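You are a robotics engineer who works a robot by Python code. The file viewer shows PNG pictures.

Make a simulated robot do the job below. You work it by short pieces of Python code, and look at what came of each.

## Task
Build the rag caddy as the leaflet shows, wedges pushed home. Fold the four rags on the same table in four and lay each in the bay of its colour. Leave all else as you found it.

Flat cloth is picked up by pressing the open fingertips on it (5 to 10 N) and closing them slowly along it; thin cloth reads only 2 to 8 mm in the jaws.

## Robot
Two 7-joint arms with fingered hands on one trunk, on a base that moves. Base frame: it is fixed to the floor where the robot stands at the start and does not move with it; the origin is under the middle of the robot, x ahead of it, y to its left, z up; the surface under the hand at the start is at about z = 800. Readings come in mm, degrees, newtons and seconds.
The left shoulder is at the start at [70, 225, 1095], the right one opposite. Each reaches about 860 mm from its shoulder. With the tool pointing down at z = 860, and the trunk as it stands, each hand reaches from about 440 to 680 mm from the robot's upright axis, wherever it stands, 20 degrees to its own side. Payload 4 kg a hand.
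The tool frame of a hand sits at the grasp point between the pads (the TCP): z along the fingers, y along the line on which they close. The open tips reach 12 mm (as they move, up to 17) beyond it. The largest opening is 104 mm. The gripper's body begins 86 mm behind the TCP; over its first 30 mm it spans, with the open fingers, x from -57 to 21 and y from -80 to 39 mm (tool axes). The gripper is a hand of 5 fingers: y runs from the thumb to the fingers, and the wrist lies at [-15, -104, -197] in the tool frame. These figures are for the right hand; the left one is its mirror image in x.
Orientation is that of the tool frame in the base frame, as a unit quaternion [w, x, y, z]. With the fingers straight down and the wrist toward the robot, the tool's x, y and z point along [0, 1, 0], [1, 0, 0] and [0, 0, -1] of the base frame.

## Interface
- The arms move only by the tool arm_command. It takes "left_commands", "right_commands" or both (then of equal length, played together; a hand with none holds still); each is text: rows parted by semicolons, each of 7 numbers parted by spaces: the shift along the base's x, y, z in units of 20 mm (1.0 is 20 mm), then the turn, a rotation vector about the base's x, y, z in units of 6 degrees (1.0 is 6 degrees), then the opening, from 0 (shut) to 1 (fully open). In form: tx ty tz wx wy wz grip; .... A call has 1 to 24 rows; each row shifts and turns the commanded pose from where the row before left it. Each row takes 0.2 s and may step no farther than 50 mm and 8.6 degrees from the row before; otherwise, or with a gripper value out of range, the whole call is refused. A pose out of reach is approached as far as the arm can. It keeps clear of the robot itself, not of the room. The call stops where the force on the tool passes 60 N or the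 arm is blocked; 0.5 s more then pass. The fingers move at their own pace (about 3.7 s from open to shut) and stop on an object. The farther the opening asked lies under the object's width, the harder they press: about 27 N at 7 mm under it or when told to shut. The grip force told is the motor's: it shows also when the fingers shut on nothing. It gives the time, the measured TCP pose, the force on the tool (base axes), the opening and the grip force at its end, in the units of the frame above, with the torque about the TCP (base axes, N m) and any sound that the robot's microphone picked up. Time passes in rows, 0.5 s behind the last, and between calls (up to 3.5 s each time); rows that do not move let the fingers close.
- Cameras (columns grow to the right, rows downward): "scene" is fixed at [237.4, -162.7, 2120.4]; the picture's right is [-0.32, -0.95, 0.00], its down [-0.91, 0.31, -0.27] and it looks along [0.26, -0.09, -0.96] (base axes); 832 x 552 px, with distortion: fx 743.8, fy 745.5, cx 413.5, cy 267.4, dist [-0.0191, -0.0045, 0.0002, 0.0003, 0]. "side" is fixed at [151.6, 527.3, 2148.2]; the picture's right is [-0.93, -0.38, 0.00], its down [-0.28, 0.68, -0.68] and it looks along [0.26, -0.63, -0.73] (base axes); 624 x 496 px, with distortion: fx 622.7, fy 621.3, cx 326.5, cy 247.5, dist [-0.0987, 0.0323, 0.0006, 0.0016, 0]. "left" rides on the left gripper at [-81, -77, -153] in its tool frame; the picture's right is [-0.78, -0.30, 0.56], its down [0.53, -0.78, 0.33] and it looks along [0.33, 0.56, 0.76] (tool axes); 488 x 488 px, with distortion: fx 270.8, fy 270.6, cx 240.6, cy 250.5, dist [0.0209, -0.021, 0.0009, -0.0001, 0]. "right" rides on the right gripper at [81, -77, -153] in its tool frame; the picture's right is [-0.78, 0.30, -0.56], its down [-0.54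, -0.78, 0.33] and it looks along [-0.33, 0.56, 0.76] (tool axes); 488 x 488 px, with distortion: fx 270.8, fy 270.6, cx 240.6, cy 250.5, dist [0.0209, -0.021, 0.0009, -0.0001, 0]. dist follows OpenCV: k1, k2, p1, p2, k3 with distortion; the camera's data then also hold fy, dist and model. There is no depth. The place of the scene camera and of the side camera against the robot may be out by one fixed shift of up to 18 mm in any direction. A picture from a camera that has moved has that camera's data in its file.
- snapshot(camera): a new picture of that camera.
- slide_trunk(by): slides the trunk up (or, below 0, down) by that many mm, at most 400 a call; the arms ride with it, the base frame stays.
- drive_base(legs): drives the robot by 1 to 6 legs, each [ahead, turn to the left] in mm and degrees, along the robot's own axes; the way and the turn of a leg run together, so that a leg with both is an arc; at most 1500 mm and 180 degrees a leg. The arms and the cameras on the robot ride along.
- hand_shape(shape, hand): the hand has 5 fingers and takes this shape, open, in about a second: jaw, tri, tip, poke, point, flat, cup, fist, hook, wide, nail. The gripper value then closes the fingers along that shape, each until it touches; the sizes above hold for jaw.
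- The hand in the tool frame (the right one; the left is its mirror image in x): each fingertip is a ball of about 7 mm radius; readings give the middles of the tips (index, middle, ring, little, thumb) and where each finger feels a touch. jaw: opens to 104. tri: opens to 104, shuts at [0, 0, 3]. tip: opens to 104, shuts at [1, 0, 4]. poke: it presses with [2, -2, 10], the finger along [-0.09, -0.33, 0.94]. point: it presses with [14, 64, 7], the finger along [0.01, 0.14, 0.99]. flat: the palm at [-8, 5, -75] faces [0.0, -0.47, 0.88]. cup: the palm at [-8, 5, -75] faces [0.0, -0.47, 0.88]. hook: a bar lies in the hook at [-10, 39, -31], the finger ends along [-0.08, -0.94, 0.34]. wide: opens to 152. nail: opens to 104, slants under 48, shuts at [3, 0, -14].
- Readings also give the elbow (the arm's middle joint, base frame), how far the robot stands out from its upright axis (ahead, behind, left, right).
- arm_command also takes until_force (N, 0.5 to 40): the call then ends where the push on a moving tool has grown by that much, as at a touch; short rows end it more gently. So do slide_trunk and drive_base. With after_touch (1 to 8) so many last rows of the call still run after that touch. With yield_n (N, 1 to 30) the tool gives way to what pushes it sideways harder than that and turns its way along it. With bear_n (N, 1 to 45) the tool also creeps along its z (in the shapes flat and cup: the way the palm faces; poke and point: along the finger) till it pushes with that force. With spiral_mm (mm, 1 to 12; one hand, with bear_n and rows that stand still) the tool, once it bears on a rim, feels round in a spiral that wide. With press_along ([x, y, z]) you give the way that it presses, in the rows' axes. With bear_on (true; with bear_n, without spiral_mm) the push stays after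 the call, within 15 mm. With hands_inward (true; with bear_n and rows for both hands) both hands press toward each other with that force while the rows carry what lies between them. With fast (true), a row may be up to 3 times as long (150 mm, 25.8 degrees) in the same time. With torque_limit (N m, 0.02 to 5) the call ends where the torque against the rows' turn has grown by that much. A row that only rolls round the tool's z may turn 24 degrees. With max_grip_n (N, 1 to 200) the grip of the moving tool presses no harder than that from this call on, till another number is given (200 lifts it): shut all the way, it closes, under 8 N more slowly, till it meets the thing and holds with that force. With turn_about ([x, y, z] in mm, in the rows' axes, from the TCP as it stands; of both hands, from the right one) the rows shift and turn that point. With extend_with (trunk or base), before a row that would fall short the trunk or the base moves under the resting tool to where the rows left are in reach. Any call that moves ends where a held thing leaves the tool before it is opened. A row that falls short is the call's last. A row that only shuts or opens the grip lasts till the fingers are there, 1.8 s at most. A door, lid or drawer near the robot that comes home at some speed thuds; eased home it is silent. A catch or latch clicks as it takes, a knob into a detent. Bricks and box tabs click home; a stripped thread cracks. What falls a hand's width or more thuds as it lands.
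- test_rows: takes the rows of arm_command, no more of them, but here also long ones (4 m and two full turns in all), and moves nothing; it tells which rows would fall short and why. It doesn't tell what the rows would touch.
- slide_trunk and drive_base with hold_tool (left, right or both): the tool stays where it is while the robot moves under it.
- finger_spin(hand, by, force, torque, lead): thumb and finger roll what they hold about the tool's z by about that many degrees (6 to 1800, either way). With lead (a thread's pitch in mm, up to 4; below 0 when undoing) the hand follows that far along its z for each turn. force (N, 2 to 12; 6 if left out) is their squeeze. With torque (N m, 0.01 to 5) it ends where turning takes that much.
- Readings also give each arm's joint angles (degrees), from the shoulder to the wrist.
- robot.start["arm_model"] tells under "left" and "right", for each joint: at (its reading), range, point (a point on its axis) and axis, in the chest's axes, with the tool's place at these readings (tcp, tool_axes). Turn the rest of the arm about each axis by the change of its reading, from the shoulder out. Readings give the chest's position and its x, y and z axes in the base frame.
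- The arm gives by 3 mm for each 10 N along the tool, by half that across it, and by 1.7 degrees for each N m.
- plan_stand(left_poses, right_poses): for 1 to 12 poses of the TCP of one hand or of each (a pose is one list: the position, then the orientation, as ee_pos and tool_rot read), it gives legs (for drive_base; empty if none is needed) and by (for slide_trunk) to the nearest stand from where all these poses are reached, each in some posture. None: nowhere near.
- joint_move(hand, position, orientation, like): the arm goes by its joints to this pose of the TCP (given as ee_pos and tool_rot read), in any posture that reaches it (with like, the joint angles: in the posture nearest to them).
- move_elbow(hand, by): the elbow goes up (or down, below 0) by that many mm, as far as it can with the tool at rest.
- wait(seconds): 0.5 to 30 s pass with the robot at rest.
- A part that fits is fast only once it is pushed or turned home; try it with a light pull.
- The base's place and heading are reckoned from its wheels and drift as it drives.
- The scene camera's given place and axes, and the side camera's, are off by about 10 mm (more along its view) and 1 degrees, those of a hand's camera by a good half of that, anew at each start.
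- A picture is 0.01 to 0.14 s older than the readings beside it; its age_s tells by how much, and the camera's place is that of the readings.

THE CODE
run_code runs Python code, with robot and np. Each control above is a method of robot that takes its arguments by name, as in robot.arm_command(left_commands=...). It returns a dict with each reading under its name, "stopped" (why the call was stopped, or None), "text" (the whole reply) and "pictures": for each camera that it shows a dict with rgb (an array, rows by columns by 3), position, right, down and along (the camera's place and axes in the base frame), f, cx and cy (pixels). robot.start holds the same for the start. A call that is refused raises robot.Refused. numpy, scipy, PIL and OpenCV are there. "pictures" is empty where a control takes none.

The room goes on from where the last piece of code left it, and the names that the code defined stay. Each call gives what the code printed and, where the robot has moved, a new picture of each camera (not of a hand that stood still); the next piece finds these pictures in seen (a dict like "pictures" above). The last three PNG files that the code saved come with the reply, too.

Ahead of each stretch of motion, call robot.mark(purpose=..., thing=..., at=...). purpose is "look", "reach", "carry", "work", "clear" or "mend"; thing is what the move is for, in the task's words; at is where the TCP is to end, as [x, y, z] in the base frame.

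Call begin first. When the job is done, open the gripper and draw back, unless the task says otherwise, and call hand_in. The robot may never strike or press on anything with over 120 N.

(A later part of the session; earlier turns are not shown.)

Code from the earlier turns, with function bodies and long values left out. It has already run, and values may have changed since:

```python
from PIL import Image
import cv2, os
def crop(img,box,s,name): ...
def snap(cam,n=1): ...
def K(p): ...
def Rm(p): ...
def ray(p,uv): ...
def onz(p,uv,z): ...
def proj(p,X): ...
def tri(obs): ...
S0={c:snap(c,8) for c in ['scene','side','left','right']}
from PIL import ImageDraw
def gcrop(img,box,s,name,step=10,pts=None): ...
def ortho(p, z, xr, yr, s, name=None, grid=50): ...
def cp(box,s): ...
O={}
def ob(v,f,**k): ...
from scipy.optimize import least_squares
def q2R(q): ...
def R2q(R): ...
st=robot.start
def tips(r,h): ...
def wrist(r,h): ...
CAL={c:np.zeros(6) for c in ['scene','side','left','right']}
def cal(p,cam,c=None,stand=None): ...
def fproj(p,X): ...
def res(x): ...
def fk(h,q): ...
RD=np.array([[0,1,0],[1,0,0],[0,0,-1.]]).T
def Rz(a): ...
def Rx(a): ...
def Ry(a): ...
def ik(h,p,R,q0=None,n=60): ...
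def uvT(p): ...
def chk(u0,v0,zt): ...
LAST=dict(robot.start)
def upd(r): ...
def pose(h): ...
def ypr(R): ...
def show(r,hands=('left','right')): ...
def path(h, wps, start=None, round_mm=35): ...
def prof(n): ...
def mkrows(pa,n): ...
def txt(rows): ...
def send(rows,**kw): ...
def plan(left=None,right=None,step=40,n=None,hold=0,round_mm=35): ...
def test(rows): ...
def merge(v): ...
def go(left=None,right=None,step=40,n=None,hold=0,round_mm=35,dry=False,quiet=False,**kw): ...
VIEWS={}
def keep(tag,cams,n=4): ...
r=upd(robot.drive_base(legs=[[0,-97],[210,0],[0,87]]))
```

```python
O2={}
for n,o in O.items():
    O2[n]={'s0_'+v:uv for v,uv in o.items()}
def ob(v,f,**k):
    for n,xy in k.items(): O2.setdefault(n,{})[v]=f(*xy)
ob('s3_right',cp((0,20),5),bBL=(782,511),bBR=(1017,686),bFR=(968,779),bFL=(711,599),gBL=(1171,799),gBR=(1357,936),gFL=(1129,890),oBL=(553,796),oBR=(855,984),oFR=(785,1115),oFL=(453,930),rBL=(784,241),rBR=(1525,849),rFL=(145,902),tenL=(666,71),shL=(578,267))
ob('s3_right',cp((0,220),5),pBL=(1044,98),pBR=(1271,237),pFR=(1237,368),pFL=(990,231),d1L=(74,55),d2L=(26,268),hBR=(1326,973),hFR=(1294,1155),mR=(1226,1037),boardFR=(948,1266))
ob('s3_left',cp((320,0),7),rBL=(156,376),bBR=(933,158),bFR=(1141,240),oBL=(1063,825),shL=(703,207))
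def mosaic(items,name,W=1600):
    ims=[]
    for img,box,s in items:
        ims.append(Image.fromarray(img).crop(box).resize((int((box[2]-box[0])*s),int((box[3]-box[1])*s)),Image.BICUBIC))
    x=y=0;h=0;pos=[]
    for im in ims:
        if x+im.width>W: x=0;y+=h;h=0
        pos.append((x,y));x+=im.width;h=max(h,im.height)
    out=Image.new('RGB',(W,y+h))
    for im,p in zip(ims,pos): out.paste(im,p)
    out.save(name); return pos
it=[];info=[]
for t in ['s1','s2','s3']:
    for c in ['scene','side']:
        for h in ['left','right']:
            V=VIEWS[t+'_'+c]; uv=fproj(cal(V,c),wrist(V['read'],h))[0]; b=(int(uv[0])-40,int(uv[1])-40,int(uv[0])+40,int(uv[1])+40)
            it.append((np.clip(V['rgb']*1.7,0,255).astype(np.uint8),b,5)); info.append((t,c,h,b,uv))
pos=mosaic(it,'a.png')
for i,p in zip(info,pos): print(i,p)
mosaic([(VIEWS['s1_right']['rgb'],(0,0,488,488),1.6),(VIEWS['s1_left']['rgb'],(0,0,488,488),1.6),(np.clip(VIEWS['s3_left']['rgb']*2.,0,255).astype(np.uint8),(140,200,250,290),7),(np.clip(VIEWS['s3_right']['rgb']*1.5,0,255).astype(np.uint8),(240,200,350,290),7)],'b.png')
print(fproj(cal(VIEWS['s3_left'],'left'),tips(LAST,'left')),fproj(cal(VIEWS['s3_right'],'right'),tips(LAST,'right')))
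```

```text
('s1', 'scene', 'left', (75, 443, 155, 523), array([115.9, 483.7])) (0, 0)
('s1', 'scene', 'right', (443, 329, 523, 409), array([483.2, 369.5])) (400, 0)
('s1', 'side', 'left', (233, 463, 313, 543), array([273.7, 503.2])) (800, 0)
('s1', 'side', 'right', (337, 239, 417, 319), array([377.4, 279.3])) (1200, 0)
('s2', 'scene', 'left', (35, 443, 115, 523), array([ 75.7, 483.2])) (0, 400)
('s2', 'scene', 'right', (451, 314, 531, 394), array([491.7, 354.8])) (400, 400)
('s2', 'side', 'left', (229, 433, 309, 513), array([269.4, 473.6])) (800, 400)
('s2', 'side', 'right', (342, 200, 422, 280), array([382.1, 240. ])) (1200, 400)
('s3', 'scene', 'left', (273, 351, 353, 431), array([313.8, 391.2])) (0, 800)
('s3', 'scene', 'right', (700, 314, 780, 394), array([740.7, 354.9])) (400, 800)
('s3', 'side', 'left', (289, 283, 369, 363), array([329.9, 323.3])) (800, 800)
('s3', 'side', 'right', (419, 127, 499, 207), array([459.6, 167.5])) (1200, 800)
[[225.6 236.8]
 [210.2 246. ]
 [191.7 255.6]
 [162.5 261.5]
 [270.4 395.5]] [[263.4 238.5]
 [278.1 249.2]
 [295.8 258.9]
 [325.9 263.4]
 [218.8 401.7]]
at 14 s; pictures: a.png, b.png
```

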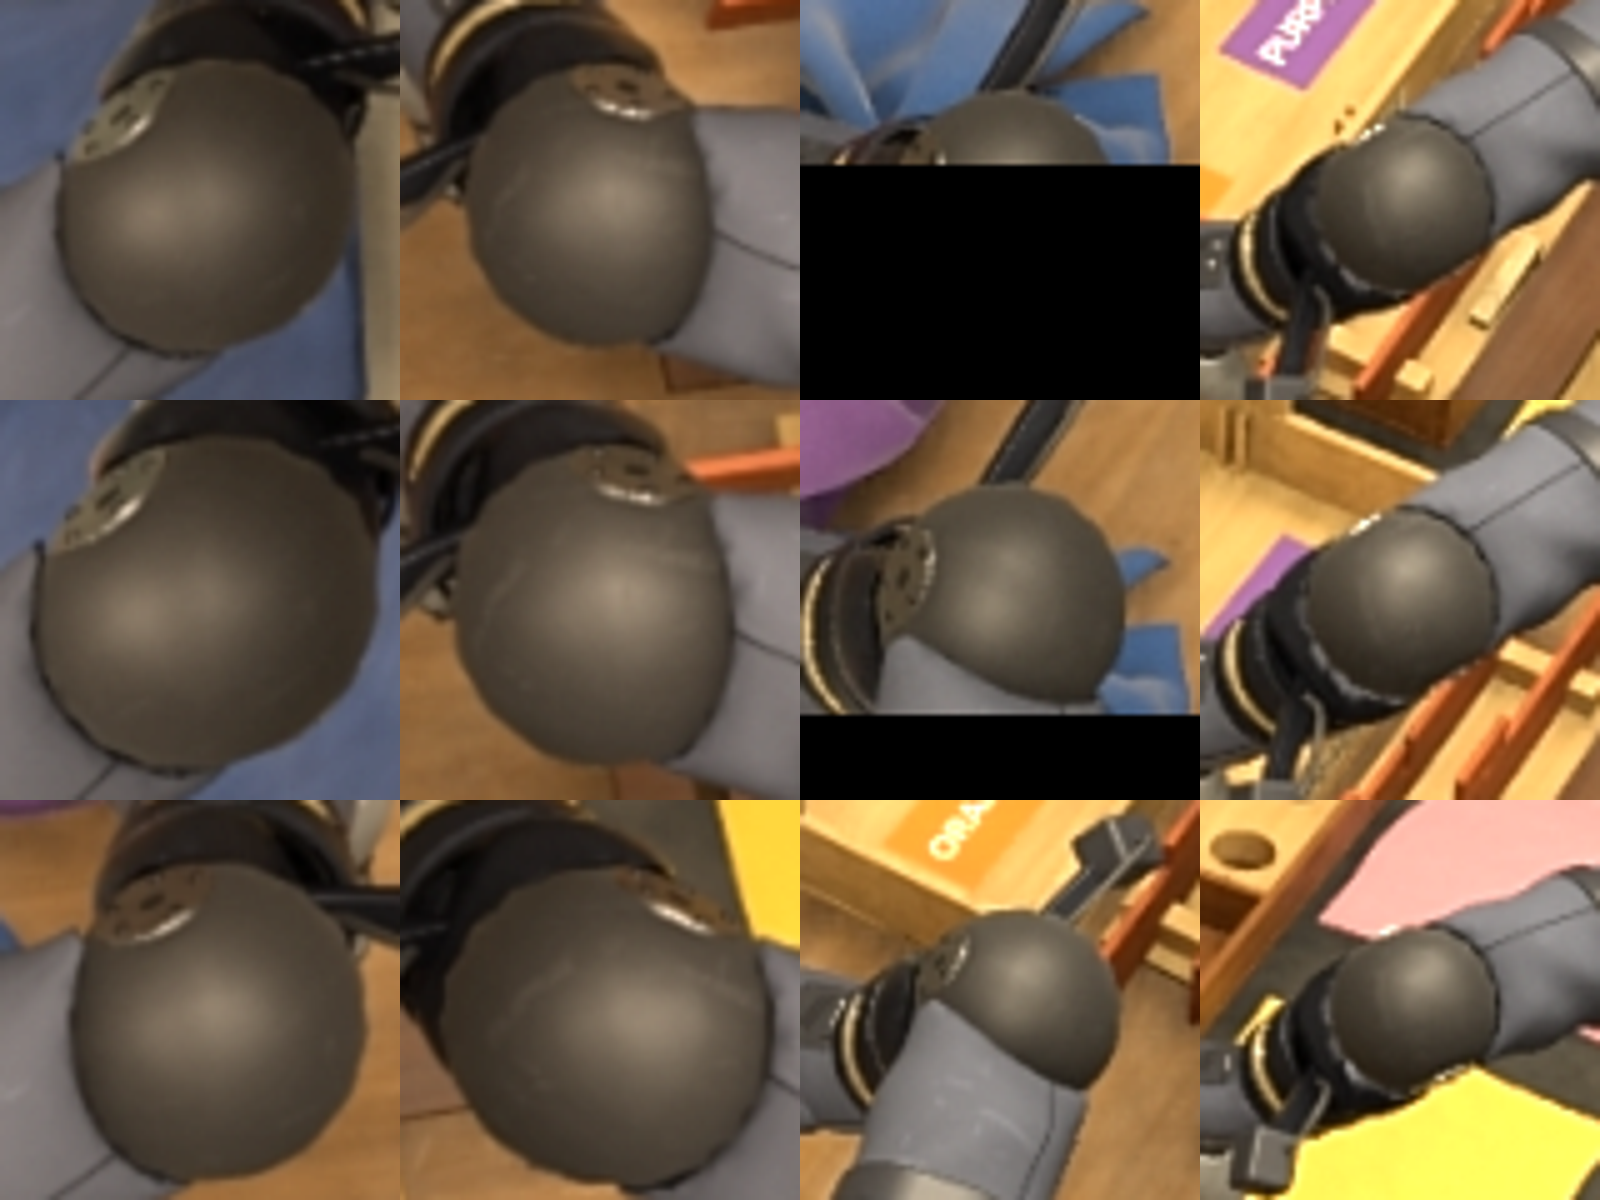

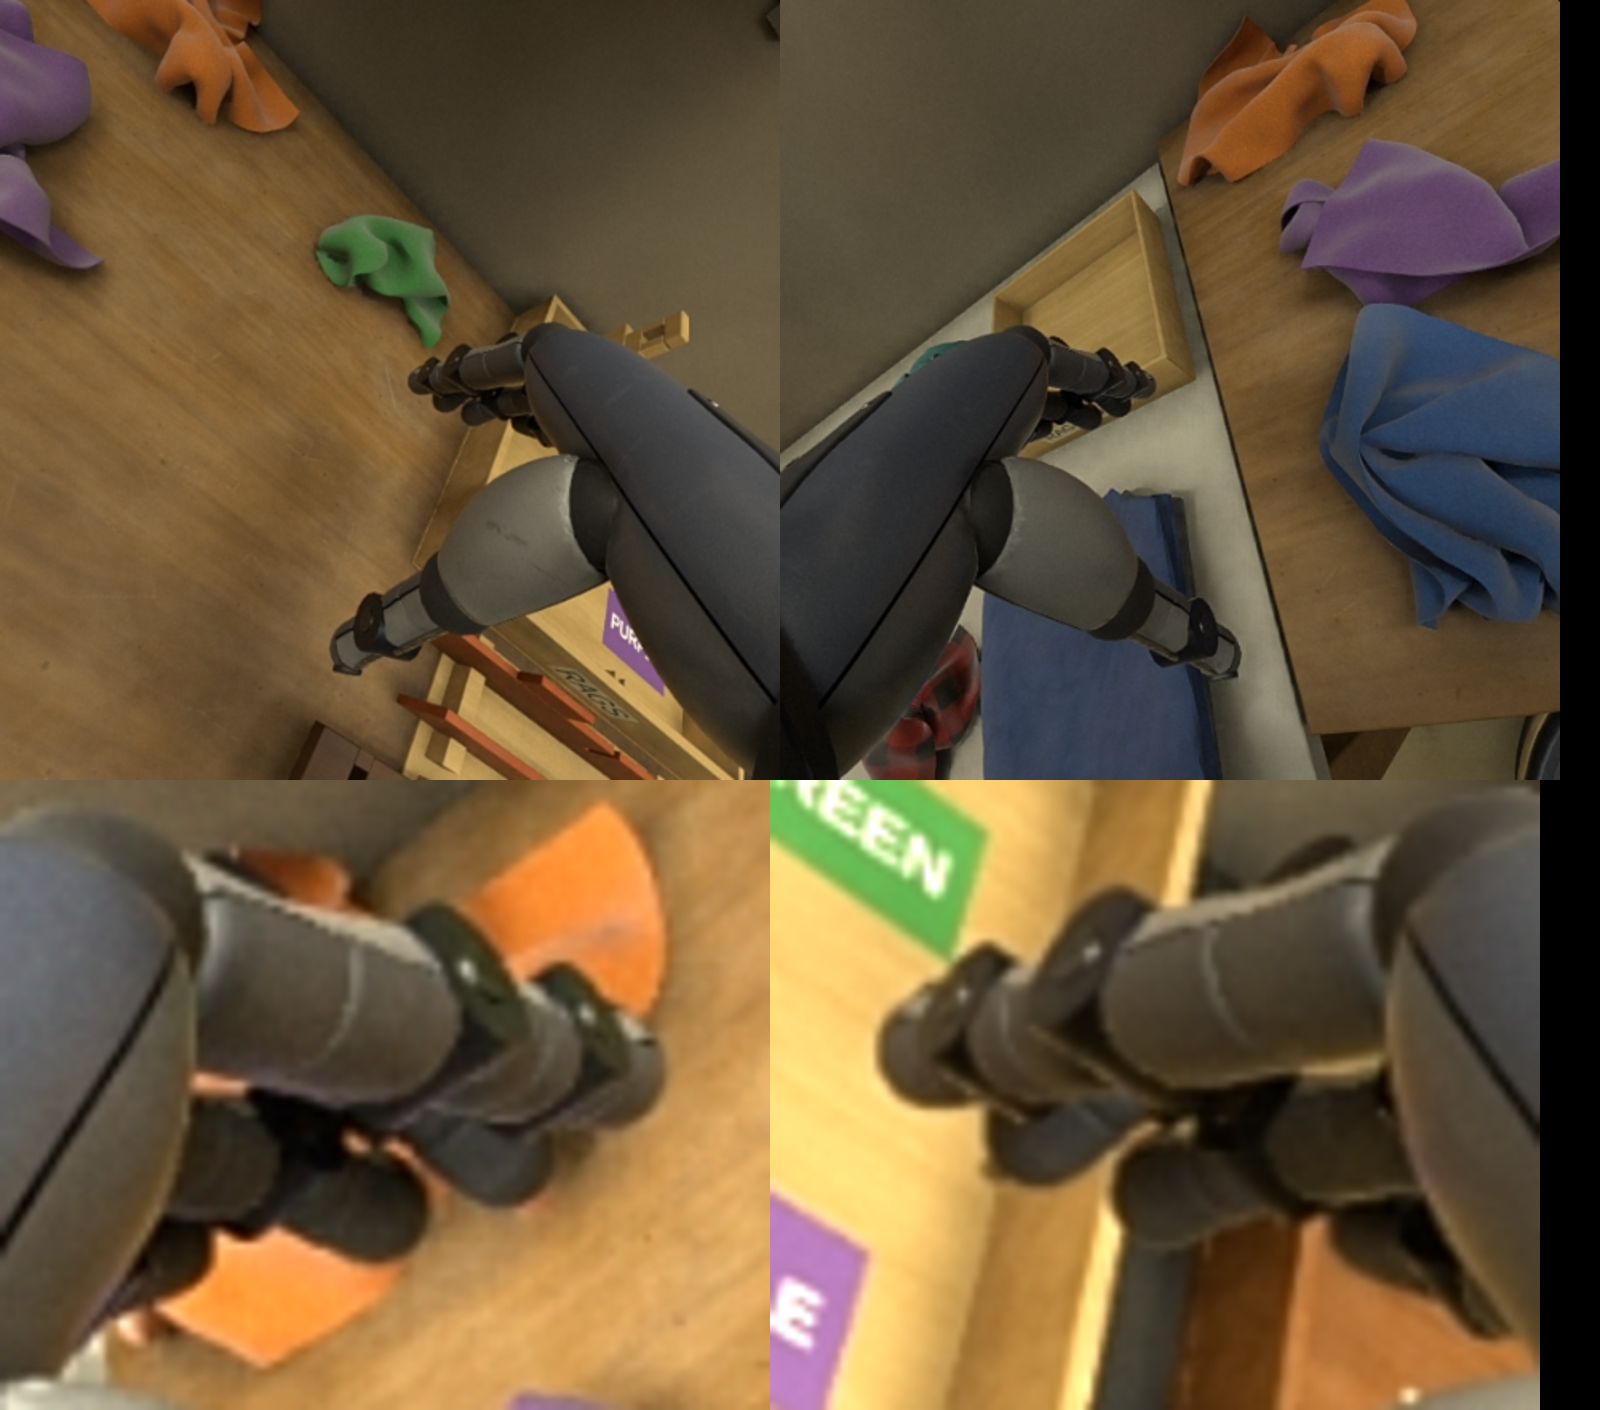

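```python
STAND={'A':np.zeros(3),'B':np.zeros(3)}
for k,V in VIEWS.items(): V['stand']='B' if k.startswith('s3') else 'A'
def s2w(X,s): return Rz(s[2])@X+np.array([s[0],s[1],0])
KN=[]
for k,h,uv in [('s0_scene','left',(253.8,264.3)),('s0_scene','right',(690.8,360.4)),('s0_side','left',(249,274.5)),('s0_side','right',(447,187.5)),
   ('s1_scene','left',(115.7,483.9)),('s1_scene','right',(484.5,369.1)),('s2_scene','left',(75.7,483.5)),('s2_scene','right',(493.7,354.1)),
   ('s3_scene','left',(314.3,394.7)),('s3_scene','right',(740.1,359.3)),('s3_side','left',(331.9,325.1)),('s2_side','left',(269.3,473.9))]:
    KN.append((k,wrist(VIEWS[k]['read'],h),uv,1.0))
for h,L in (('left',[(226.2,241),(210.5,252.6),(192.8,260.2)]),('right',[(263.1,238.1),(278.4,249.5),(296.4,258.4)])):
    for i,uv in enumerate(L): KN.append(('s3_'+h,tips(VIEWS['s3_'+h]['read'],h)[i],uv,1.0))
cams=['scene','side','right','left']
SIG={c:np.array([15,15,20,1,1,1]) if c in('scene','side') else np.array([4,4,6,.5,.5,.5]) for c in cams}
def vcam(k,C=None,S=None):
    V=VIEWS[k] if isinstance(k,str) else k; C=C or CAL; S=S or STAND; c=V['cam']
    return cal(V,c,C[c],S[V.get('stand','B')] if c in('left','right') else None)
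names=[n for n in O2 if len(O2[n])>1]
X0=np.array([tri([(vcam(v),uv) for v,uv in O2[n].items()])[0] for n in names])
lab=[i for i,n in enumerate(names) if n[0] in 'bgop' and len(n)==3]
used=set(v for n in names for v in O2[n])|set(k[0] for k in KN)
def res(x):
    C={c:x[6*i:6*i+6] for i,c in enumerate(cams)}; S={'A':x[24:27],'B':np.zeros(3)}; X=x[27:].reshape(-1,3); r=[]
    V={k:vcam(k,C,S) for k in used}
    for c in cams: r+=list(C[c]/SIG[c])
    for i,n in enumerate(names):
        for v,uv in O2[n].items(): r+=list((fproj(V[v],X[i])[0]-uv)/0.4)
    for v,Xk,uv,s in KN: r+=list((fproj(V[v],s2w(Xk,S[VIEWS[v]['stand']]))[0]-uv)/s)
    r+=list((X[lab,2]-X[lab,2].mean())/0.2)
    return np.array(r)
sol=least_squares(res,np.r_[np.concatenate([CAL[c] for c in cams]),np.zeros(3),X0.ravel()],loss='soft_l1')
for i,c in enumerate(cams): CAL[c]=sol.x[6*i:6*i+6]; print(c,list(np.round(CAL[c],2)))
STAND['A']=sol.x[24:27]; print(STAND)
PT=dict(zip(names,sol.x[27:].reshape(-1,3)))
for n in names: print(n,PT[n],[round(float(np.linalg.norm(fproj(vcam(v),PT[n])[0]-uv)),1) for v,uv in O2[n].items()])
for v,Xk,uv,s in KN: print(v,fproj(vcam(v),s2w(Xk,STAND[VIEWS[v]['stand']]))[0]-uv)
```

```text
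scene [np.float64(-1.6), np.float64(0.73), np.float64(-6.99), np.float64(0.25), np.float64(-0.46), np.float64(-0.55)]
side [np.float64(-0.17), np.float64(5.14), np.float64(-2.38), np.float64(-0.35), np.float64(1.21), np.float64(-0.13)]
right [np.float64(-4.99), np.float64(-4.0), np.float64(3.53), np.float64(-0.21), np.float64(-0.32), np.float64(0.14)]
left [np.float64(-0.43), np.float64(-2.28), np.float64(2.66), np.float64(0.51), np.float64(-0.11), np.float64(-0.18)]
{'A': array([ 4.5, -1.3,  0.1]), 'B': array([0., 0., 0.])}
bBL [ 744.  -476.6  806. ] [0.0, 0.3, 0.2]
bBR [ 724.8 -584.1  806. ] [0.1, 0.3, 0.1, 0.3]
bFR [ 666.6 -574.1  806. ] [0.1, 0.2, 0.3, 0.2, 0.2]
bFL [ 685.4 -466.1  806. ] [0.1, 0.1, 0.2]
gBL [ 711.3 -662.5  806. ] [0.2, 0.1, 0.2]
gBR [ 692.7 -770.2  806. ] [0.2, 0.2, 0.1]
gFR [ 634.9 -759.6  806. ] [0.1, 0.3]
gFL [ 653.2 -651.6  806. ] [0.4, 0.2, 0.3]
oBL [ 577.9 -447.4  806. ] [0.2, 0.1, 0.3, 0.4, 0.3]
oBR [ 558.4 -555.5  806. ] [0.4, 0.3, 0.3, 0.2]
oFR [ 500.9 -545.9  806. ] [0.4, 0.1, 0.4, 0.2]
oFL [ 519.4 -437.8  805.9] [0.3, 1.2, 0.4, 0.2]
pBL [ 545.2 -634.1  806. ] [0.1, 0.2, 0.3, 0.3]
pBR [ 526.6 -741.6  806. ] [0.2, 0.2, 0.3]
pFR [ 468.5 -731.8  806. ] [0.1, 0.2]
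pFL [ 486.9 -624.   806. ] [0.1, 0.2, 0.2, 0.2]
rBL [ 810.8 -441.9  858.8] [0.1, 0.2, 0.4, 0.2, 0.1]
rBR [ 745.3 -825.9  856.7] [0.0, 0.1, 0.1]
rFL [ 467.3 -383.   859.4] [0.2, 0.0, 0.1, 0.1]
tenL [ 638.5 -416.6  999.6] [0.1, 0.2, 0.1]
tenR [ 573.  -789.3 1002.9] [0.0, 0.0]
shL [ 615.3 -412.7  959.2] [0.2, 0.5, 0.3, 0.3, 0.0]
shR [ 549.7 -785.2  963.2] [0.1, 0.2]
d1L [ 427.1 -386.3  858.3] [0.4, 0.2, 0.3, 0.1]
d2L [ 379.7 -398.3  857.7] [0.2, 0.6, 0.5, 0.1]
d2R [ 324.3 -719.5  861. ] [1.1, 0.5, 0.4]
hBL [ 354.4 -335.1  831.2] [0.2, 0.2, 0.3]
hFL [ 307.6 -326.   834. ] [0.2, 0.1]
hFR [ 232.4 -764.3  835.8] [0.5, 0.4, 0.1]
hBR [ 278.  -771.2  836.3] [0.2, 0.2, 0.1, 0.3]
boardFL [ 248.4 -401.2  804.1] [0.2, 0.1, 0.1]
boardFR [ 200.9 -674.1  808.2] [0.2, 0.1]
mL [ 324.6 -362.   836.1] [0.4, 0.2, 0.5]
mR [ 260.  -736.9  835.6] [0.3, 0.3, 0.3]
d1R [ 365.1 -746.8  862. ] [0.0, 0.0]
shelfFR [ 616.8 -346.5 1237.8] [0.0, 0.0]
s0_scene [ 0.1 -0.5]
s0_scene [-0.2 -0.1]
s0_side [0.1 0.9]
s0_side [-0.2 -0.4]
s1_scene [ 0.2 -0.3]
s1_scene [-1.2  0.3]
s2_scene [-0.  -0.4]
s2_scene [-1.9  0.5]
s3_scene [-0.   0.3]
s3_scene [ 1.7 -0.2]
s3_side [ 0.1 -0.5]
s2_side [ 0.  -0.1]
s3_left [0.3 0.9]
s3_left [ 0.4 -1.5]
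s3_left [-0.6  0.5]
s3_right [0.6 0.2]
s3_right [-0.1 -0.5]
s3_right [-0.4  0.3]
at 14 s; pictures: none, as the robot has not moved
```

```python
from scipy.ndimage import map_coordinates, gaussian_filter
PM=dict(tx=605.7,ty=-603,tyaw=-9.8,zf=806,zr=858.5,Ha=174.5,Hb=195,tw=8,la=84.5,lb=94.3,wa=29.5,wb=55,pb=189,pt=6,pa=30,zs=960,ta=15.5,zt=1001,zb=799,
        d1x=396.1,d1y=-566.5,d1yaw=-9.75,d1L=183.3,dt=4,dz0=806,dz1=859,tabh=15,tab0=55,tab1=112,
        d2x=352,d2y=-559,d2yaw=-9.8,d2L=163,tab2=29,
        hx=293,hy=-549.4,hyaw=-9.85,hL=222,hW=23.5,hz1=836,hz0=824,mb=190,mt=7,ma=17)
def frame(x,y,yaw,z=0):
    T=np.eye(4);T[:3,:3]=Rz(yaw);T[:3,3]=[x,y,z];return T
def boxes_tray(m):
    T=frame(m['tx'],m['ty'],m['tyaw']);B=[]
    for s in (1,-1):
        B.append((T,sorted([s*m['Ha'],s*(m['Ha']-m['tw'])]),[-m['Hb'],m['Hb']],[m['zb'],m['zr']],'wall'))
        B.append((T,[-m['Ha'],m['Ha']],sorted([s*m['Hb'],s*(m['Hb']-m['tw'])]),[m['zb'],m['zr']],'wall'))
        B.append((T,[-m['pa'],m['pa']],[s*m['pb']-m['pt'],s*m['pb']+m['pt']],[m['zr'],m['zs']],'post'))
        B.append((T,[-m['ta'],m['ta']],[s*m['pb']-m['pt'],s*m['pb']+m['pt']],[m['zs'],m['zt']],'tenon'))
        for t in (1,-1): B.append((T,[s*m['la']-m['wa'],s*m['la']+m['wa']],[t*m['lb']-m['wb'],t*m['lb']+m['wb']],[m['zf'],m['zf']],'label'))
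    return B
def boxes_d1(m,T=None):
    T=frame(m['d1x'],m['d1y'],m['d1yaw']) if T is None else T;t=[-m['dt'],m['dt']]
    return [(T,t,[-m['d1L'],m['d1L']],[m['dz0'],m['dz1']],'d1')]+[(T,t,sorted([s*m['tab0'],s*m['tab1']]),[m['dz1'],m['dz1']+m['tabh']],'tab') for s in (1,-1)]
def boxes_d2(m,T=None):
    T=frame(m['d2x'],m['d2y'],m['d2yaw']) if T is None else T;t=[-m['dt'],m['dt']]
    return [(T,t,[-m['d2L'],m['d2L']],[m['dz0'],m['dz1']],'d2'),(T,t,[-m['tab2'],m['tab2']],[m['dz1'],m['dz1']+m['tabh']],'tab')]
def boxes_h(m,T=None):
    T=frame(m['hx'],m['hy'],m['hyaw']) if T is None else T
    return [(T,[-m['hW'],m['hW']],[-m['hL'],m['hL']],[m['hz0'],m['hz1']],'h')]+[(T,[-m['ma'],m['ma']],[s*m['mb']-m['mt'],s*m['mb']+m['mt']],[m['hz1'],m['hz1']],'mort') for s in (1,-1)]
def scene0(m): return boxes_tray(m)+boxes_d1(m)+boxes_d2(m)+boxes_h(m)
def bedges(b):
    T,a,bb,z,kind=b;E=[]
    flat=kind in('label','mort')
    for zz in ([z[1]] if flat or kind in('wall','tab','tenon','post') else z):
        for x in a: E.append([(x,bb[0],zz),(x,bb[1],zz)])
        for y in bb: E.append([(a[0],y,zz),(a[1],y,zz)])
    if not flat and kind!='wall':
        for x in a:
            for y in bb: E.append([(x,y,z[0]),(x,y,z[1])])
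    E=np.array(E,float); return E@T[:3,:3].T+T[:3,3]
def alledges(B): return np.concatenate([bedges(b) for b in B])
def visible(B,o,X):
    vis=np.ones(len(X),bool)
    for T,a,b,z,kind in B:
        if kind in('label','mort'): continue
        ol=(o-T[:3,3])@T[:3,:3];d=(X-o)@T[:3,:3];lo=np.array([a[0],b[0],z[0]])+0.15;hi=np.array([a[1],b[1],z[1]])-0.15
        d=np.where(np.abs(d)<1e-9,1e-9,d);t1=(lo-ol)/d;t2=(hi-ol)/d;tn=np.minimum(t1,t2).max(1);tf=np.maximum(t1,t2).min(1)
        vis&=~((tn<tf)&(tn<1)&(tf>0))
    return vis
def robmask(V):
    if 'rm' not in V:
        f=gaussian_filter(V['rgb'].astype(float),(0.8,0.8,0)); mx=f.max(2); sat=(mx-f.min(2))/(mx+1)
        m=(sat<0.22)&(mx<150)&(f[...,2]>0.83*f[...,0])|(mx<38)
        m=cv2.morphologyEx(m.astype(np.uint8),cv2.MORPH_OPEN,np.ones((3,3)))
        m=cv2.morphologyEx(m,cv2.MORPH_CLOSE,np.ones((7,7)))
        V['rm']=cv2.dilate(m,np.ones((7,7)))>0
    return V['rm']
def match(V,p,B,rad=2.5,sep=2.6,thr=5,sp=3.0):
    E=alledges(B);idx=[];ts=[]
    for i,e in enumerate(E):
        dep=(e-p['position'])@p['along']
        L=np.linalg.norm(e[1]-e[0])*p['f']/max(dep.mean(),100);n=int(L/1.0)+1
        idx+=[i]*n;ts+=list((np.arange(n)+.5)/n)
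    idx=np.array(idx);ts=np.array(ts);X=E[idx,0]*(1-ts[:,None])+E[idx,1]*ts[:,None]
    c=(X-p['position'])@np.array([p['right'],p['down'],p['along']]).T
    uv=fproj(p,X);H,W=V['rgb'].shape[:2]
    ok=(c[:,2]>30)&(np.hypot(c[:,0],c[:,1])<1.4*c[:,2])&(uv[:,0]>4)&(uv[:,0]<W-5)&(uv[:,1]>4)&(uv[:,1]<H-5)
    idx,ts,X,uv=idx[ok],ts[ok],X[ok],uv[ok]; ok=visible(B,p['position'],X); idx,ts,X,uv=idx[ok],ts[ok],X[ok],uv[ok]
    if len(idx)==0: return idx,ts,uv,uv,uv
    from scipy.spatial import cKDTree
    tr=cKDTree(uv);ok=np.array([ (idx[l]==i).all() for l,i in zip(tr.query_ball_point(uv,sep),idx)])
    ok&=~robmask(V)[uv[:,1].round().astype(int),uv[:,0].round().astype(int)]; ok&=np.arange(len(ok))%int(sp)==0
    alluv=uv
    idx,ts,X,uv=idx[ok],ts[ok],X[ok],uv[ok]
    d=E[idx,1]-E[idx,0];d/=np.linalg.norm(d,axis=1,keepdims=True);tg=fproj(p,X+d)-uv;tg/=np.linalg.norm(tg,axis=1,keepdims=True);nr=np.c_[-tg[:,1],tg[:,0]]
    s=np.arange(-rad-1,rad+1.01,0.25);pr=0
    img=V['rgb'].astype(float)
    for o in (-1.5,-.5,.5,1.5):
        Q=uv[:,None]+nr[:,None]*s[None,:,None]+tg[:,None]*o
        pr=pr+np.stack([map_coordinates(img[...,k],[Q[...,1],Q[...,0]],order=1) for k in range(3)],-1)/4
    g=np.linalg.norm(gaussian_filter(pr,(0,2,0),order=(0,1,0))*4,axis=2)[:,4:-4];s=s[4:-4]
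    j=(g*np.exp(-(s/rad)**2*0.5)).argmax(1); ar=np.arange(len(j))
    for _ in range(4):
        j=np.clip(j,1,len(s)-2); j=j+np.where(g[ar,j+1]>g[ar,j],1,np.where(g[ar,j-1]>g[ar,j],-1,0))
    ok=(j>0)&(j<len(s)-1);j=np.clip(j,1,len(s)-2);a,b,c=g[ar,j-1],g[ar,j],g[ar,j+1]
    off=s[j]+0.25*np.clip(0.5*(a-c)/np.minimum(a-2*b+c,-1e-6),-1,1); ok&=b>thr
    return idx[ok],ts[ok],(uv+nr*off[:,None])[ok],nr[ok],alluv
def overlay(k,B,box,s,name,p=None):
    V=VIEWS[k] if isinstance(k,str) else k; p=p or vcam(V); idx,ts,uv,nr,alluv=match(V,p,B)
    im=Image.fromarray(V['rgb']).crop(box).resize((int((box[2]-box[0])*s),int((box[3]-box[1])*s)),Image.BICUBIC);d=ImageDraw.Draw(im)
    for u,v in alluv: d.point(((u-box[0]+.5)*s,(v-box[1]+.5)*s),fill=(0,255,255))
    for u,v in uv: x,y=(u-box[0]+.5)*s,(v-box[1]+.5)*s; d.rectangle([x-1,y-1,x,y],fill=(255,0,255))
    if name: im.save(name)
    return im
def fit(views,free,fcams=(),fstand=False,rads=(3,2,1.5),prior=None,kn=True,verbose=True,sig=0.5,fposes=()):
    # views: list of (key, model function)
    for rad in rads:
        M=[match(VIEWS[k],vcam(k),f(PM),rad) for k,f in views]
        x0=np.r_[[PM[n] for n in free],np.concatenate([CAL[c] for c in fcams]) if fcams else [],STAND['A'] if fstand else [],np.zeros(6*len(fposes))]
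        def unpack(x):
            m=dict(PM);m.update(zip(free,x));C=dict(CAL);i=len(free)
            for c in fcams: C[c]=x[i:i+6];i+=6
            S=dict(STAND)
            if fstand: S['A']=x[i:i+3];i+=3
            D={k:x[i+6*j:i+6*j+6] for j,k in enumerate(fposes)}
            return m,C,S,D
        def res(x,split=False):
            m,C,S,D=unpack(x);r=[];cache={}
            for (k,f),(idx,ts,uv,nr,_) in zip(views,M):
                if len(idx)==0: r.append(np.zeros(0)); continue
                if f not in cache: cache[f]=alledges(f(m))
                E=cache[f];X=E[idx,0]*(1-ts[:,None])+E[idx,1]*ts[:,None]
                p=vcam(k,C,S)
                if k in D: p=cal(p,None,D[k])
                e=((fproj(p,X)-uv)*nr).sum(1); r.append(e/np.sqrt(1+(e/0.4)**2)**.75/sig)
            if split: return r
            for c in fcams: r.append(C[c]/SIG[c])
            for k in D: r.append(D[k]/np.array([.5,.5,.5,.06,.06,.06]))
            r.append((x[:len(free)]-x0[:len(free)])/np.array([(prior or {}).get(n,10) for n in free]))
            if fcams and kn:
                for v,Xk,uv,s in KN: r.append((fproj(vcam(v,C,S),s2w(Xk,S[VIEWS[v]['stand']]))[0]-uv)/s)
            return np.concatenate(r)
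        sol=least_squares(res,x0,max_nfev=15,x_scale='jac')
        m,C,S,D=unpack(sol.x);PM.update(m);CAL.update(C);STAND.update(S)
    if verbose:
        cov=np.linalg.pinv(sol.jac.T@sol.jac);sdv=np.sqrt(np.diag(cov))
        print(' '.join('%s=%.2f(%.2f)'%(n,PM[n],s) for n,s in zip(free,sdv)))
        for i,c in enumerate(fcams): print(c,' '.join('%.2f'%v for v in CAL[c]),'sd',' '.join('%.2f'%v for v in sdv[len(free)+6*i:len(free)+6*i+6]))
        if fstand: print(STAND)
        for k in D: print(k,' '.join('%.2f'%v for v in D[k]))
        print([(k,len(r),round(float(np.sqrt(np.mean(r**2))*sig),2)) for (k,f),r in zip(views,res(sol.x,True)) if len(r)])
FV=[(k,scene0) for k in ['s3_scene','s3_side','s3_right','s3_left','s0_right','s1_right','s2_right']]
fit(FV,[k for k in PM if k!='zb'],cams,True)
overlay('s3_right',scene0(PM),(0,20,320,260),5,'a.png');overlay('s3_right',scene0(PM),(0,220,300,488),5,'b.png');overlay('s3_scene',scene0(PM),(455,90,765,430),4.2,'c.png');
```

```text
tx=607.10(0.48) ty=-605.23(0.40) tyaw=-9.88(0.02) zf=804.94(0.68) zr=857.75(0.65) Ha=174.81(0.10) Hb=194.78(0.09) tw=8.34(0.05) la=84.43(0.07) lb=94.57(0.08) wa=29.79(0.05) wb=54.80(0.07) pb=190.38(0.11) pt=4.39(0.05) pa=31.10(0.13) zs=957.72(0.62) ta=14.84(0.17) zt=999.28(0.65) d1x=397.35(0.45) d1y=-568.54(0.51) d1yaw=-9.89(0.02) d1L=184.42(0.35) dt=2.92(0.02) dz0=805.61(0.75) dz1=856.66(0.72) tabh=21.54(0.21) tab0=52.84(0.87) tab1=116.14(0.62) d2x=353.02(0.45) d2y=-561.24(0.64) d2yaw=-9.87(0.03) d2L=164.68(0.53) tab2=27.01(1.02) hx=293.81(0.44) hy=-550.60(0.49) hyaw=-9.92(0.02) hL=222.67(0.20) hW=24.14(0.05) hz1=832.87(0.76) hz0=819.85(0.80) mb=190.10(0.36) mt=5.91(0.12) ma=16.06(0.24)
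scene -1.56 2.81 -8.14 0.41 -0.45 -0.46 sd 1.08 1.03 0.84 0.05 0.05 0.03
side 1.23 6.37 -1.34 -0.29 1.15 0.06 sd 1.90 2.14 1.65 0.07 0.07 0.06
right -5.24 -4.29 4.77 -0.20 -0.22 0.18 sd 0.36 0.34 0.68 0.02 0.02 0.01
left -0.43 -1.68 3.35 0.65 -0.12 -0.18 sd 0.47 0.45 0.74 0.05 0.06 0.06
{'A': array([ 5. , -0.5, -0. ]), 'B': array([0., 0., 0.])}
[('s3_scene', 967, 0.17), ('s3_side', 335, 0.15), ('s3_right', 1345, 0.18), ('s3_left', 266, 0.18), ('s0_right', 975, 0.19), ('s1_right', 547, 0.22), ('s2_right', 653, 0.23)]
at 14 s; pictures: a.png, b.png, c.png
```

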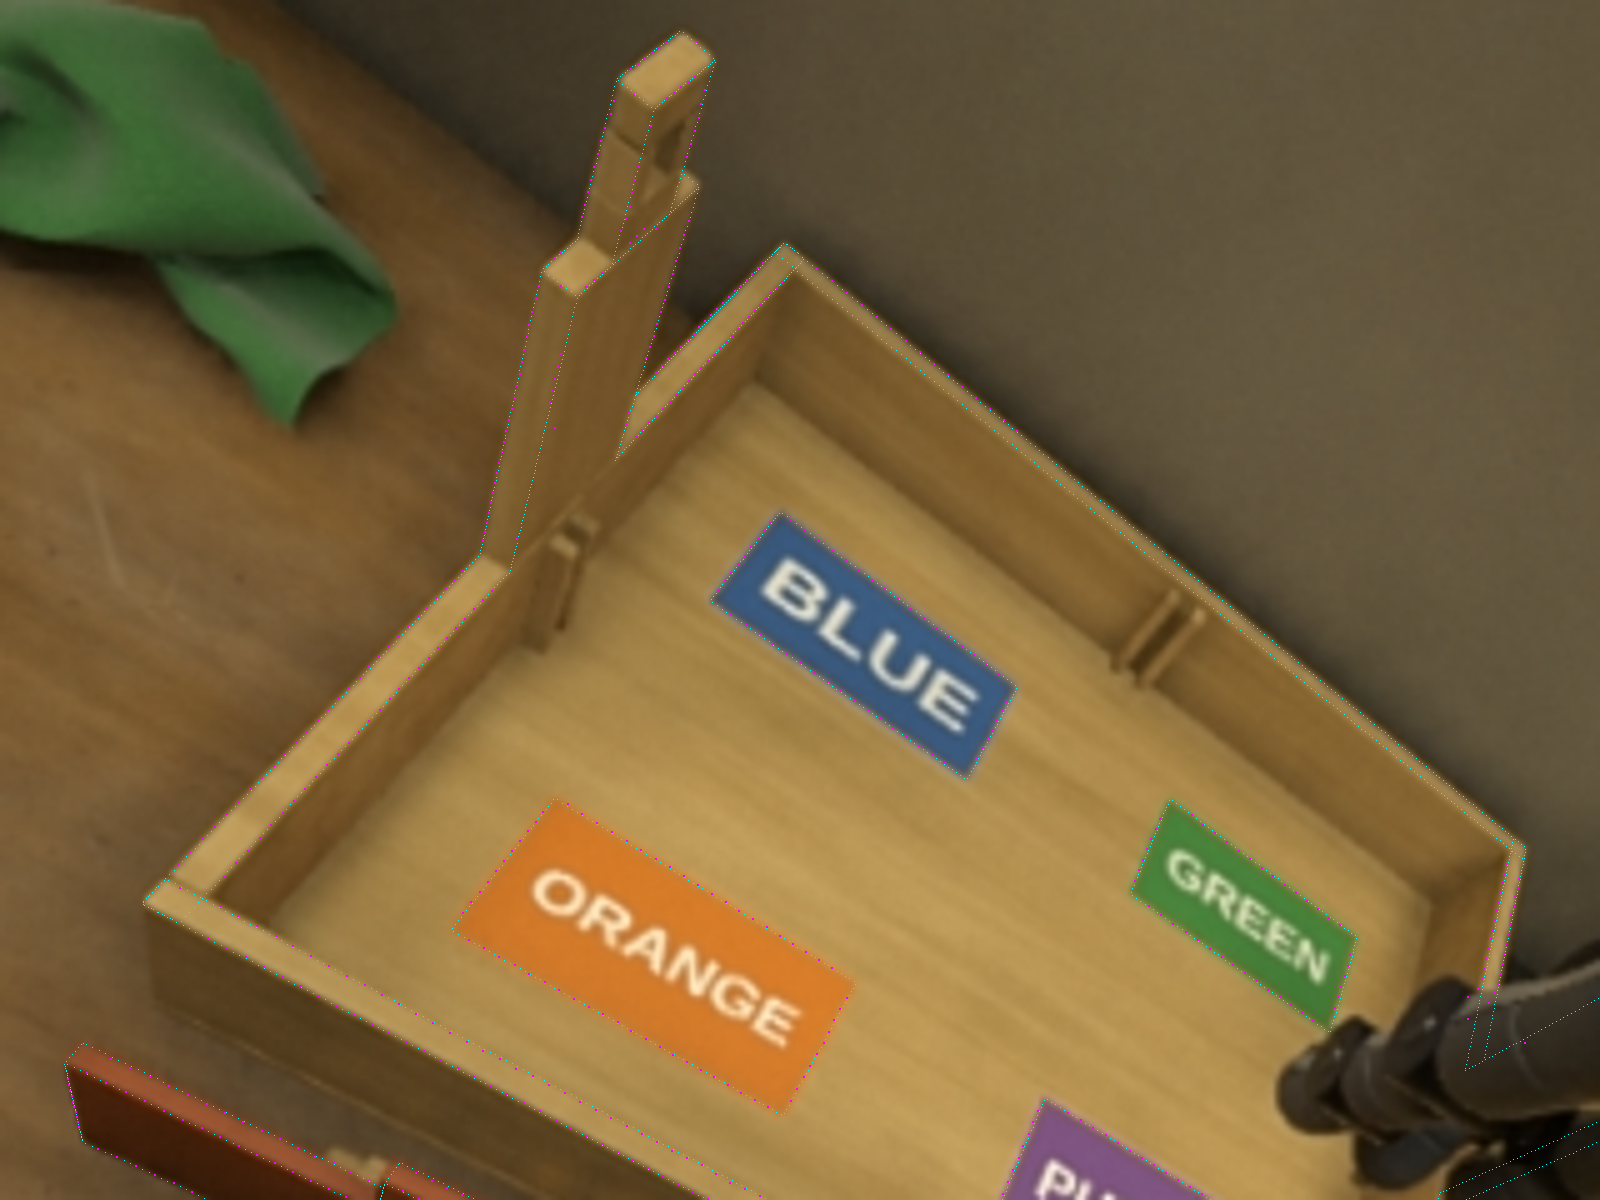

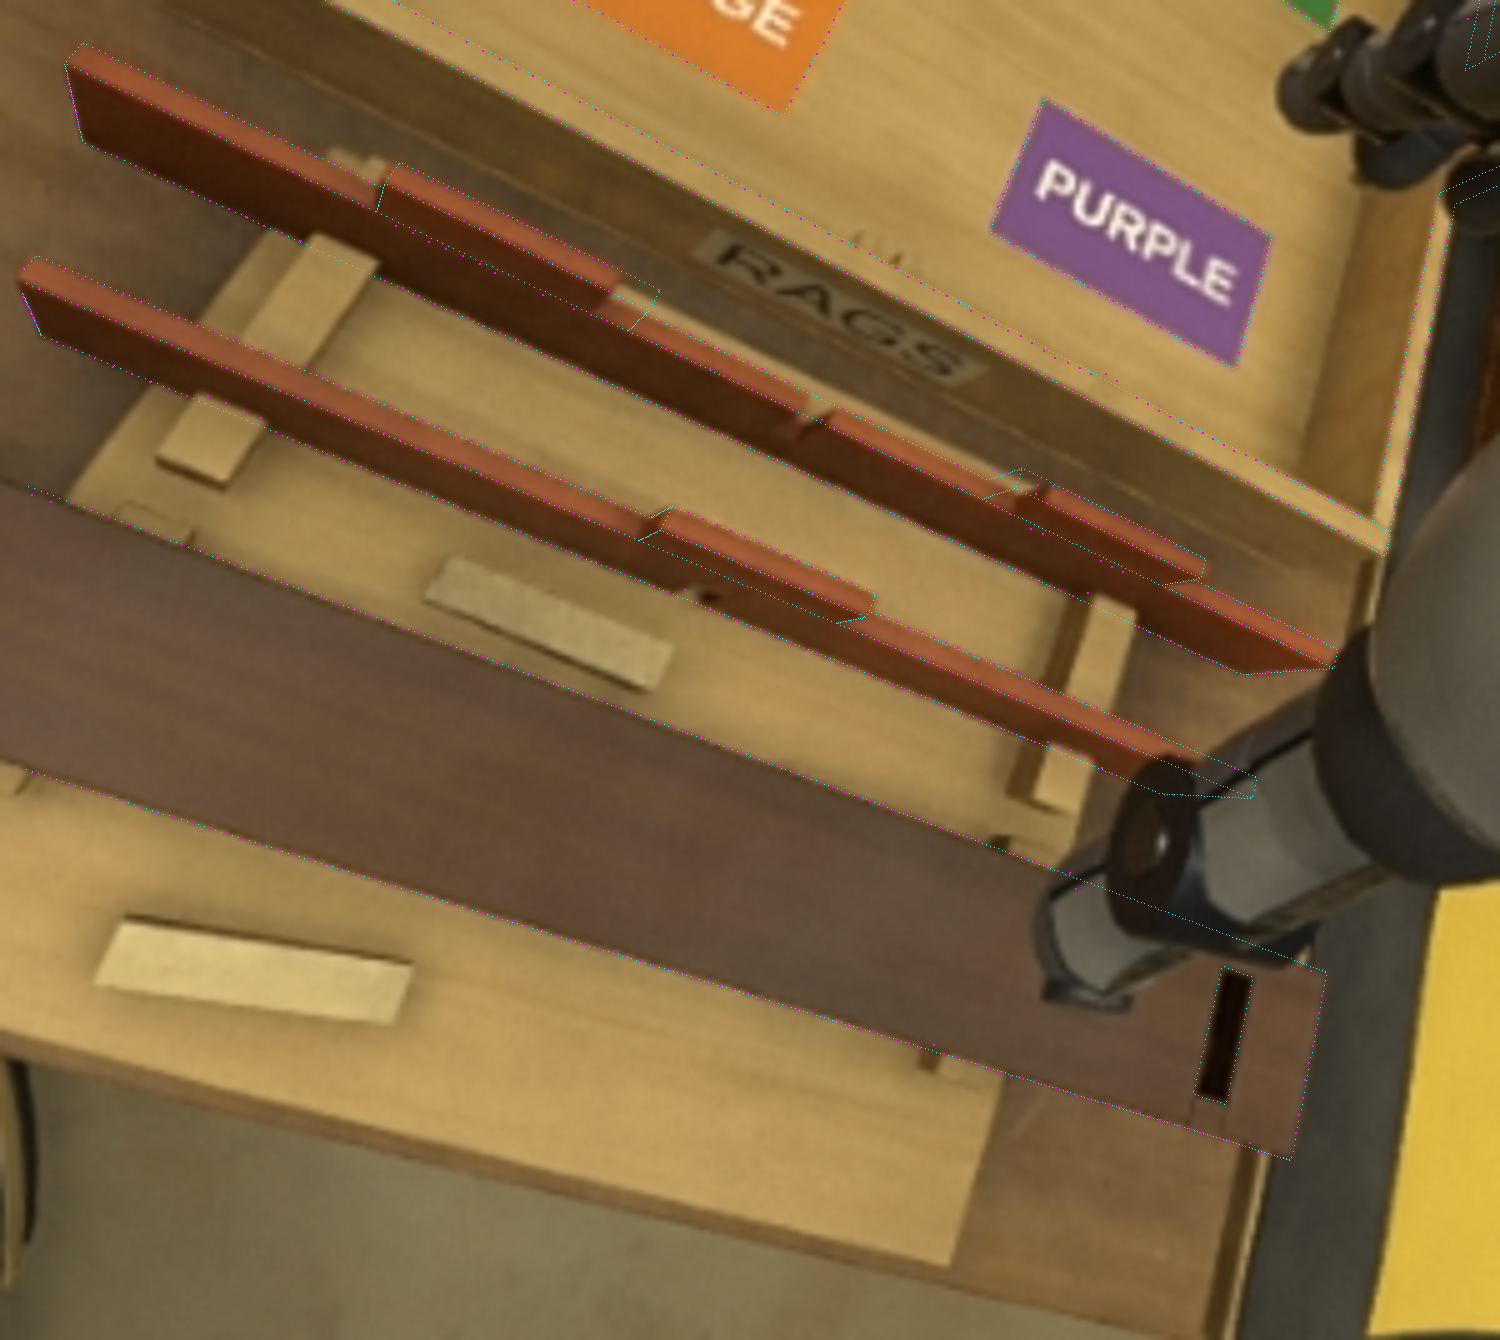

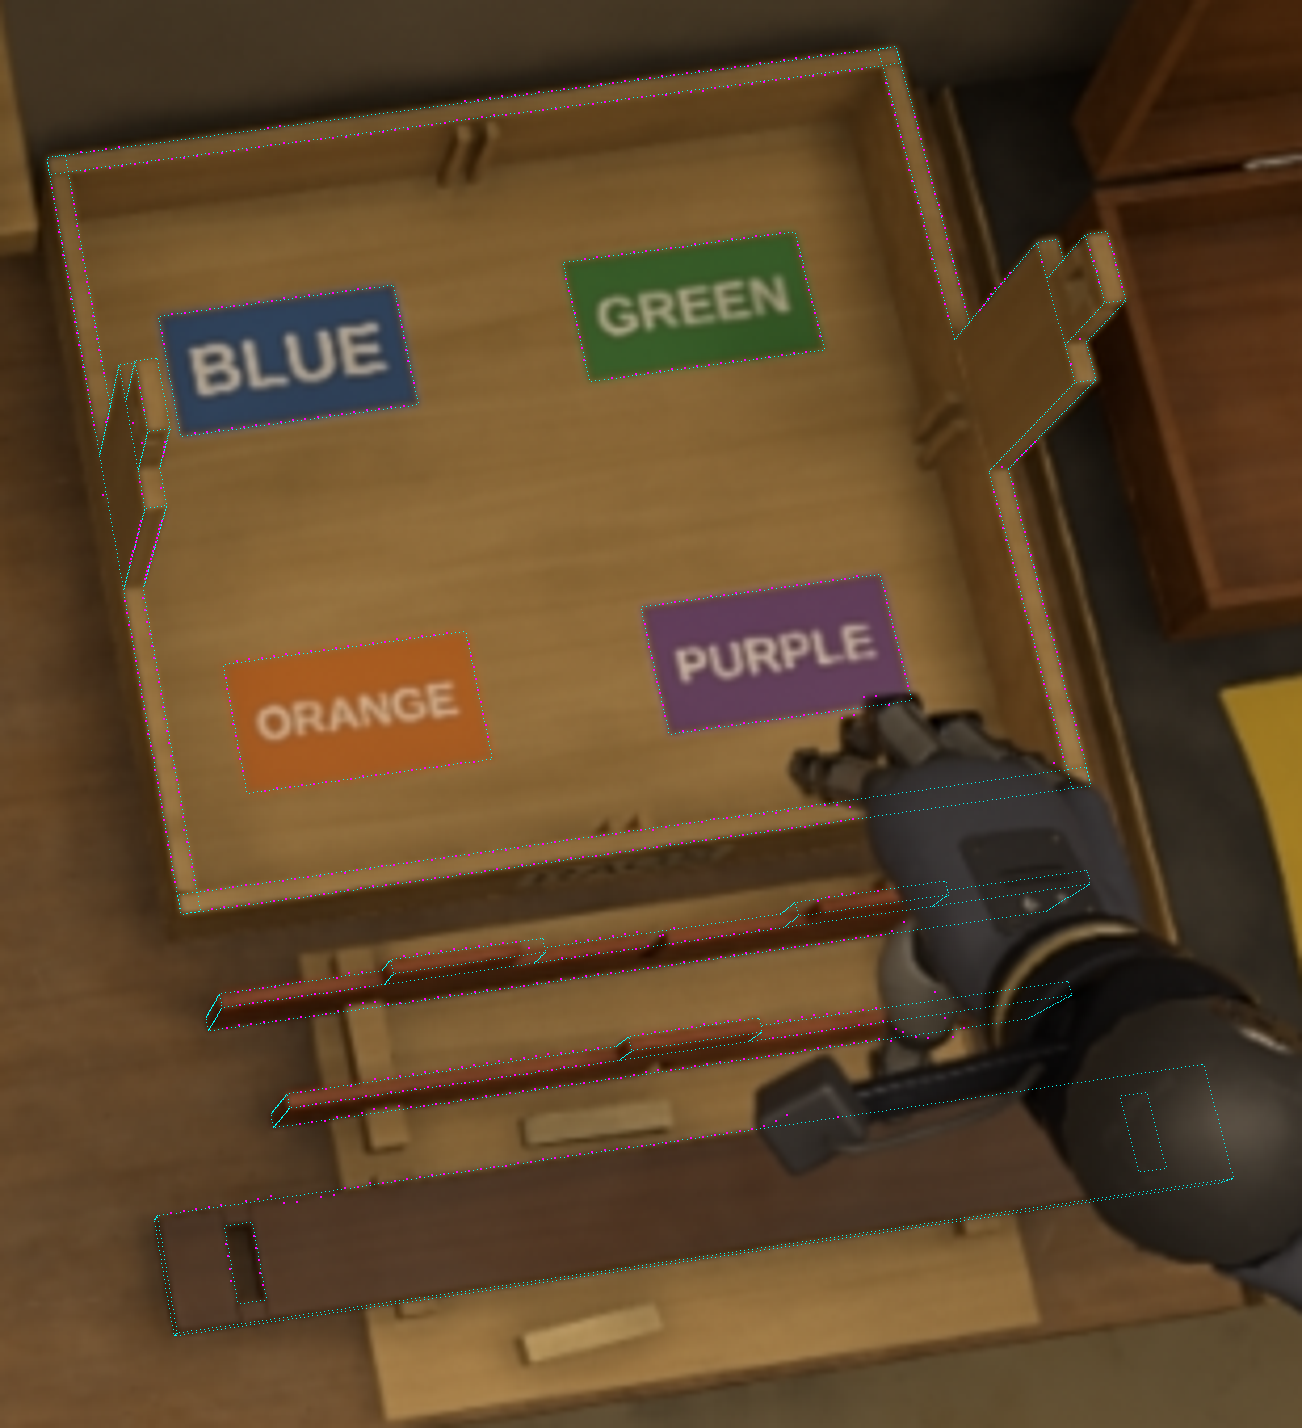

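```python
PM['tab0']=62
def W(a,b,z): return Rz(PM['tyaw'])@np.array([a,b,0.])+np.array([PM['tx'],PM['ty'],z])
def AB(p): 
    p=np.array(p,float); return (p-np.array([PM['tx'],PM['ty'],0]))@Rz(PM['tyaw'])
def RT(yaw=0,pitch=0,roll=0): return Rz(PM['tyaw']+yaw)@Ry(pitch)@Rx(roll)@RD
a1=AB([PM['d1x'],PM['d1y'],0]);print(a1)
g1=W(a1[0],-42,846)
go(right=[(W(a1[0],-42,895),RT(),0.25),(g1,)],dry=True)
robot.mark(purpose='reach',thing='long divider',at=list(g1))
r=go(right=[(W(a1[0],-42,895),RT(),0.25)],step=25,hold=1)
print(r['right_fingertips'],AB(pose('right')[0]))
keep('s4',['right','side','scene'])
```

```text
[-212.9    0.1    0. ]
8 rows: every row is in reach
right fingertips at the last pose, as now bent (base frame): [[448.0, -614.0, 843.0], [446.0, -631.0, 842.0], [443.0, -647.0, 846.0], [439.0, -662.0, 865.0], [332.0, -599.0, 844.0]]
t 16.6 stopped: None
  right [389.9, -609.9, 894.4] ypr [-9.7  0.2 -0. ] F [-1.7, -1.0, -0.4] M [0.1, -0.17, 0.15] w 25.6 gf 0.0 q [-58. 121.  24. 121.  33. -37.  91.] el [96.0, -751.0, 1293.0]
  > right joints allow a turn about the tool's z of: [70.0, -120.0]
[[5.7, 19.8, 4.0], [-11.3, 20.4, 2.7], [-27.1, 20.9, -0.3], [-42.8, 22.5, -11.9], [-0.4, -20.9, 3.5]] [-213.2  -41.9  894.4]
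at 17 s; pictures: scene, right, side
```

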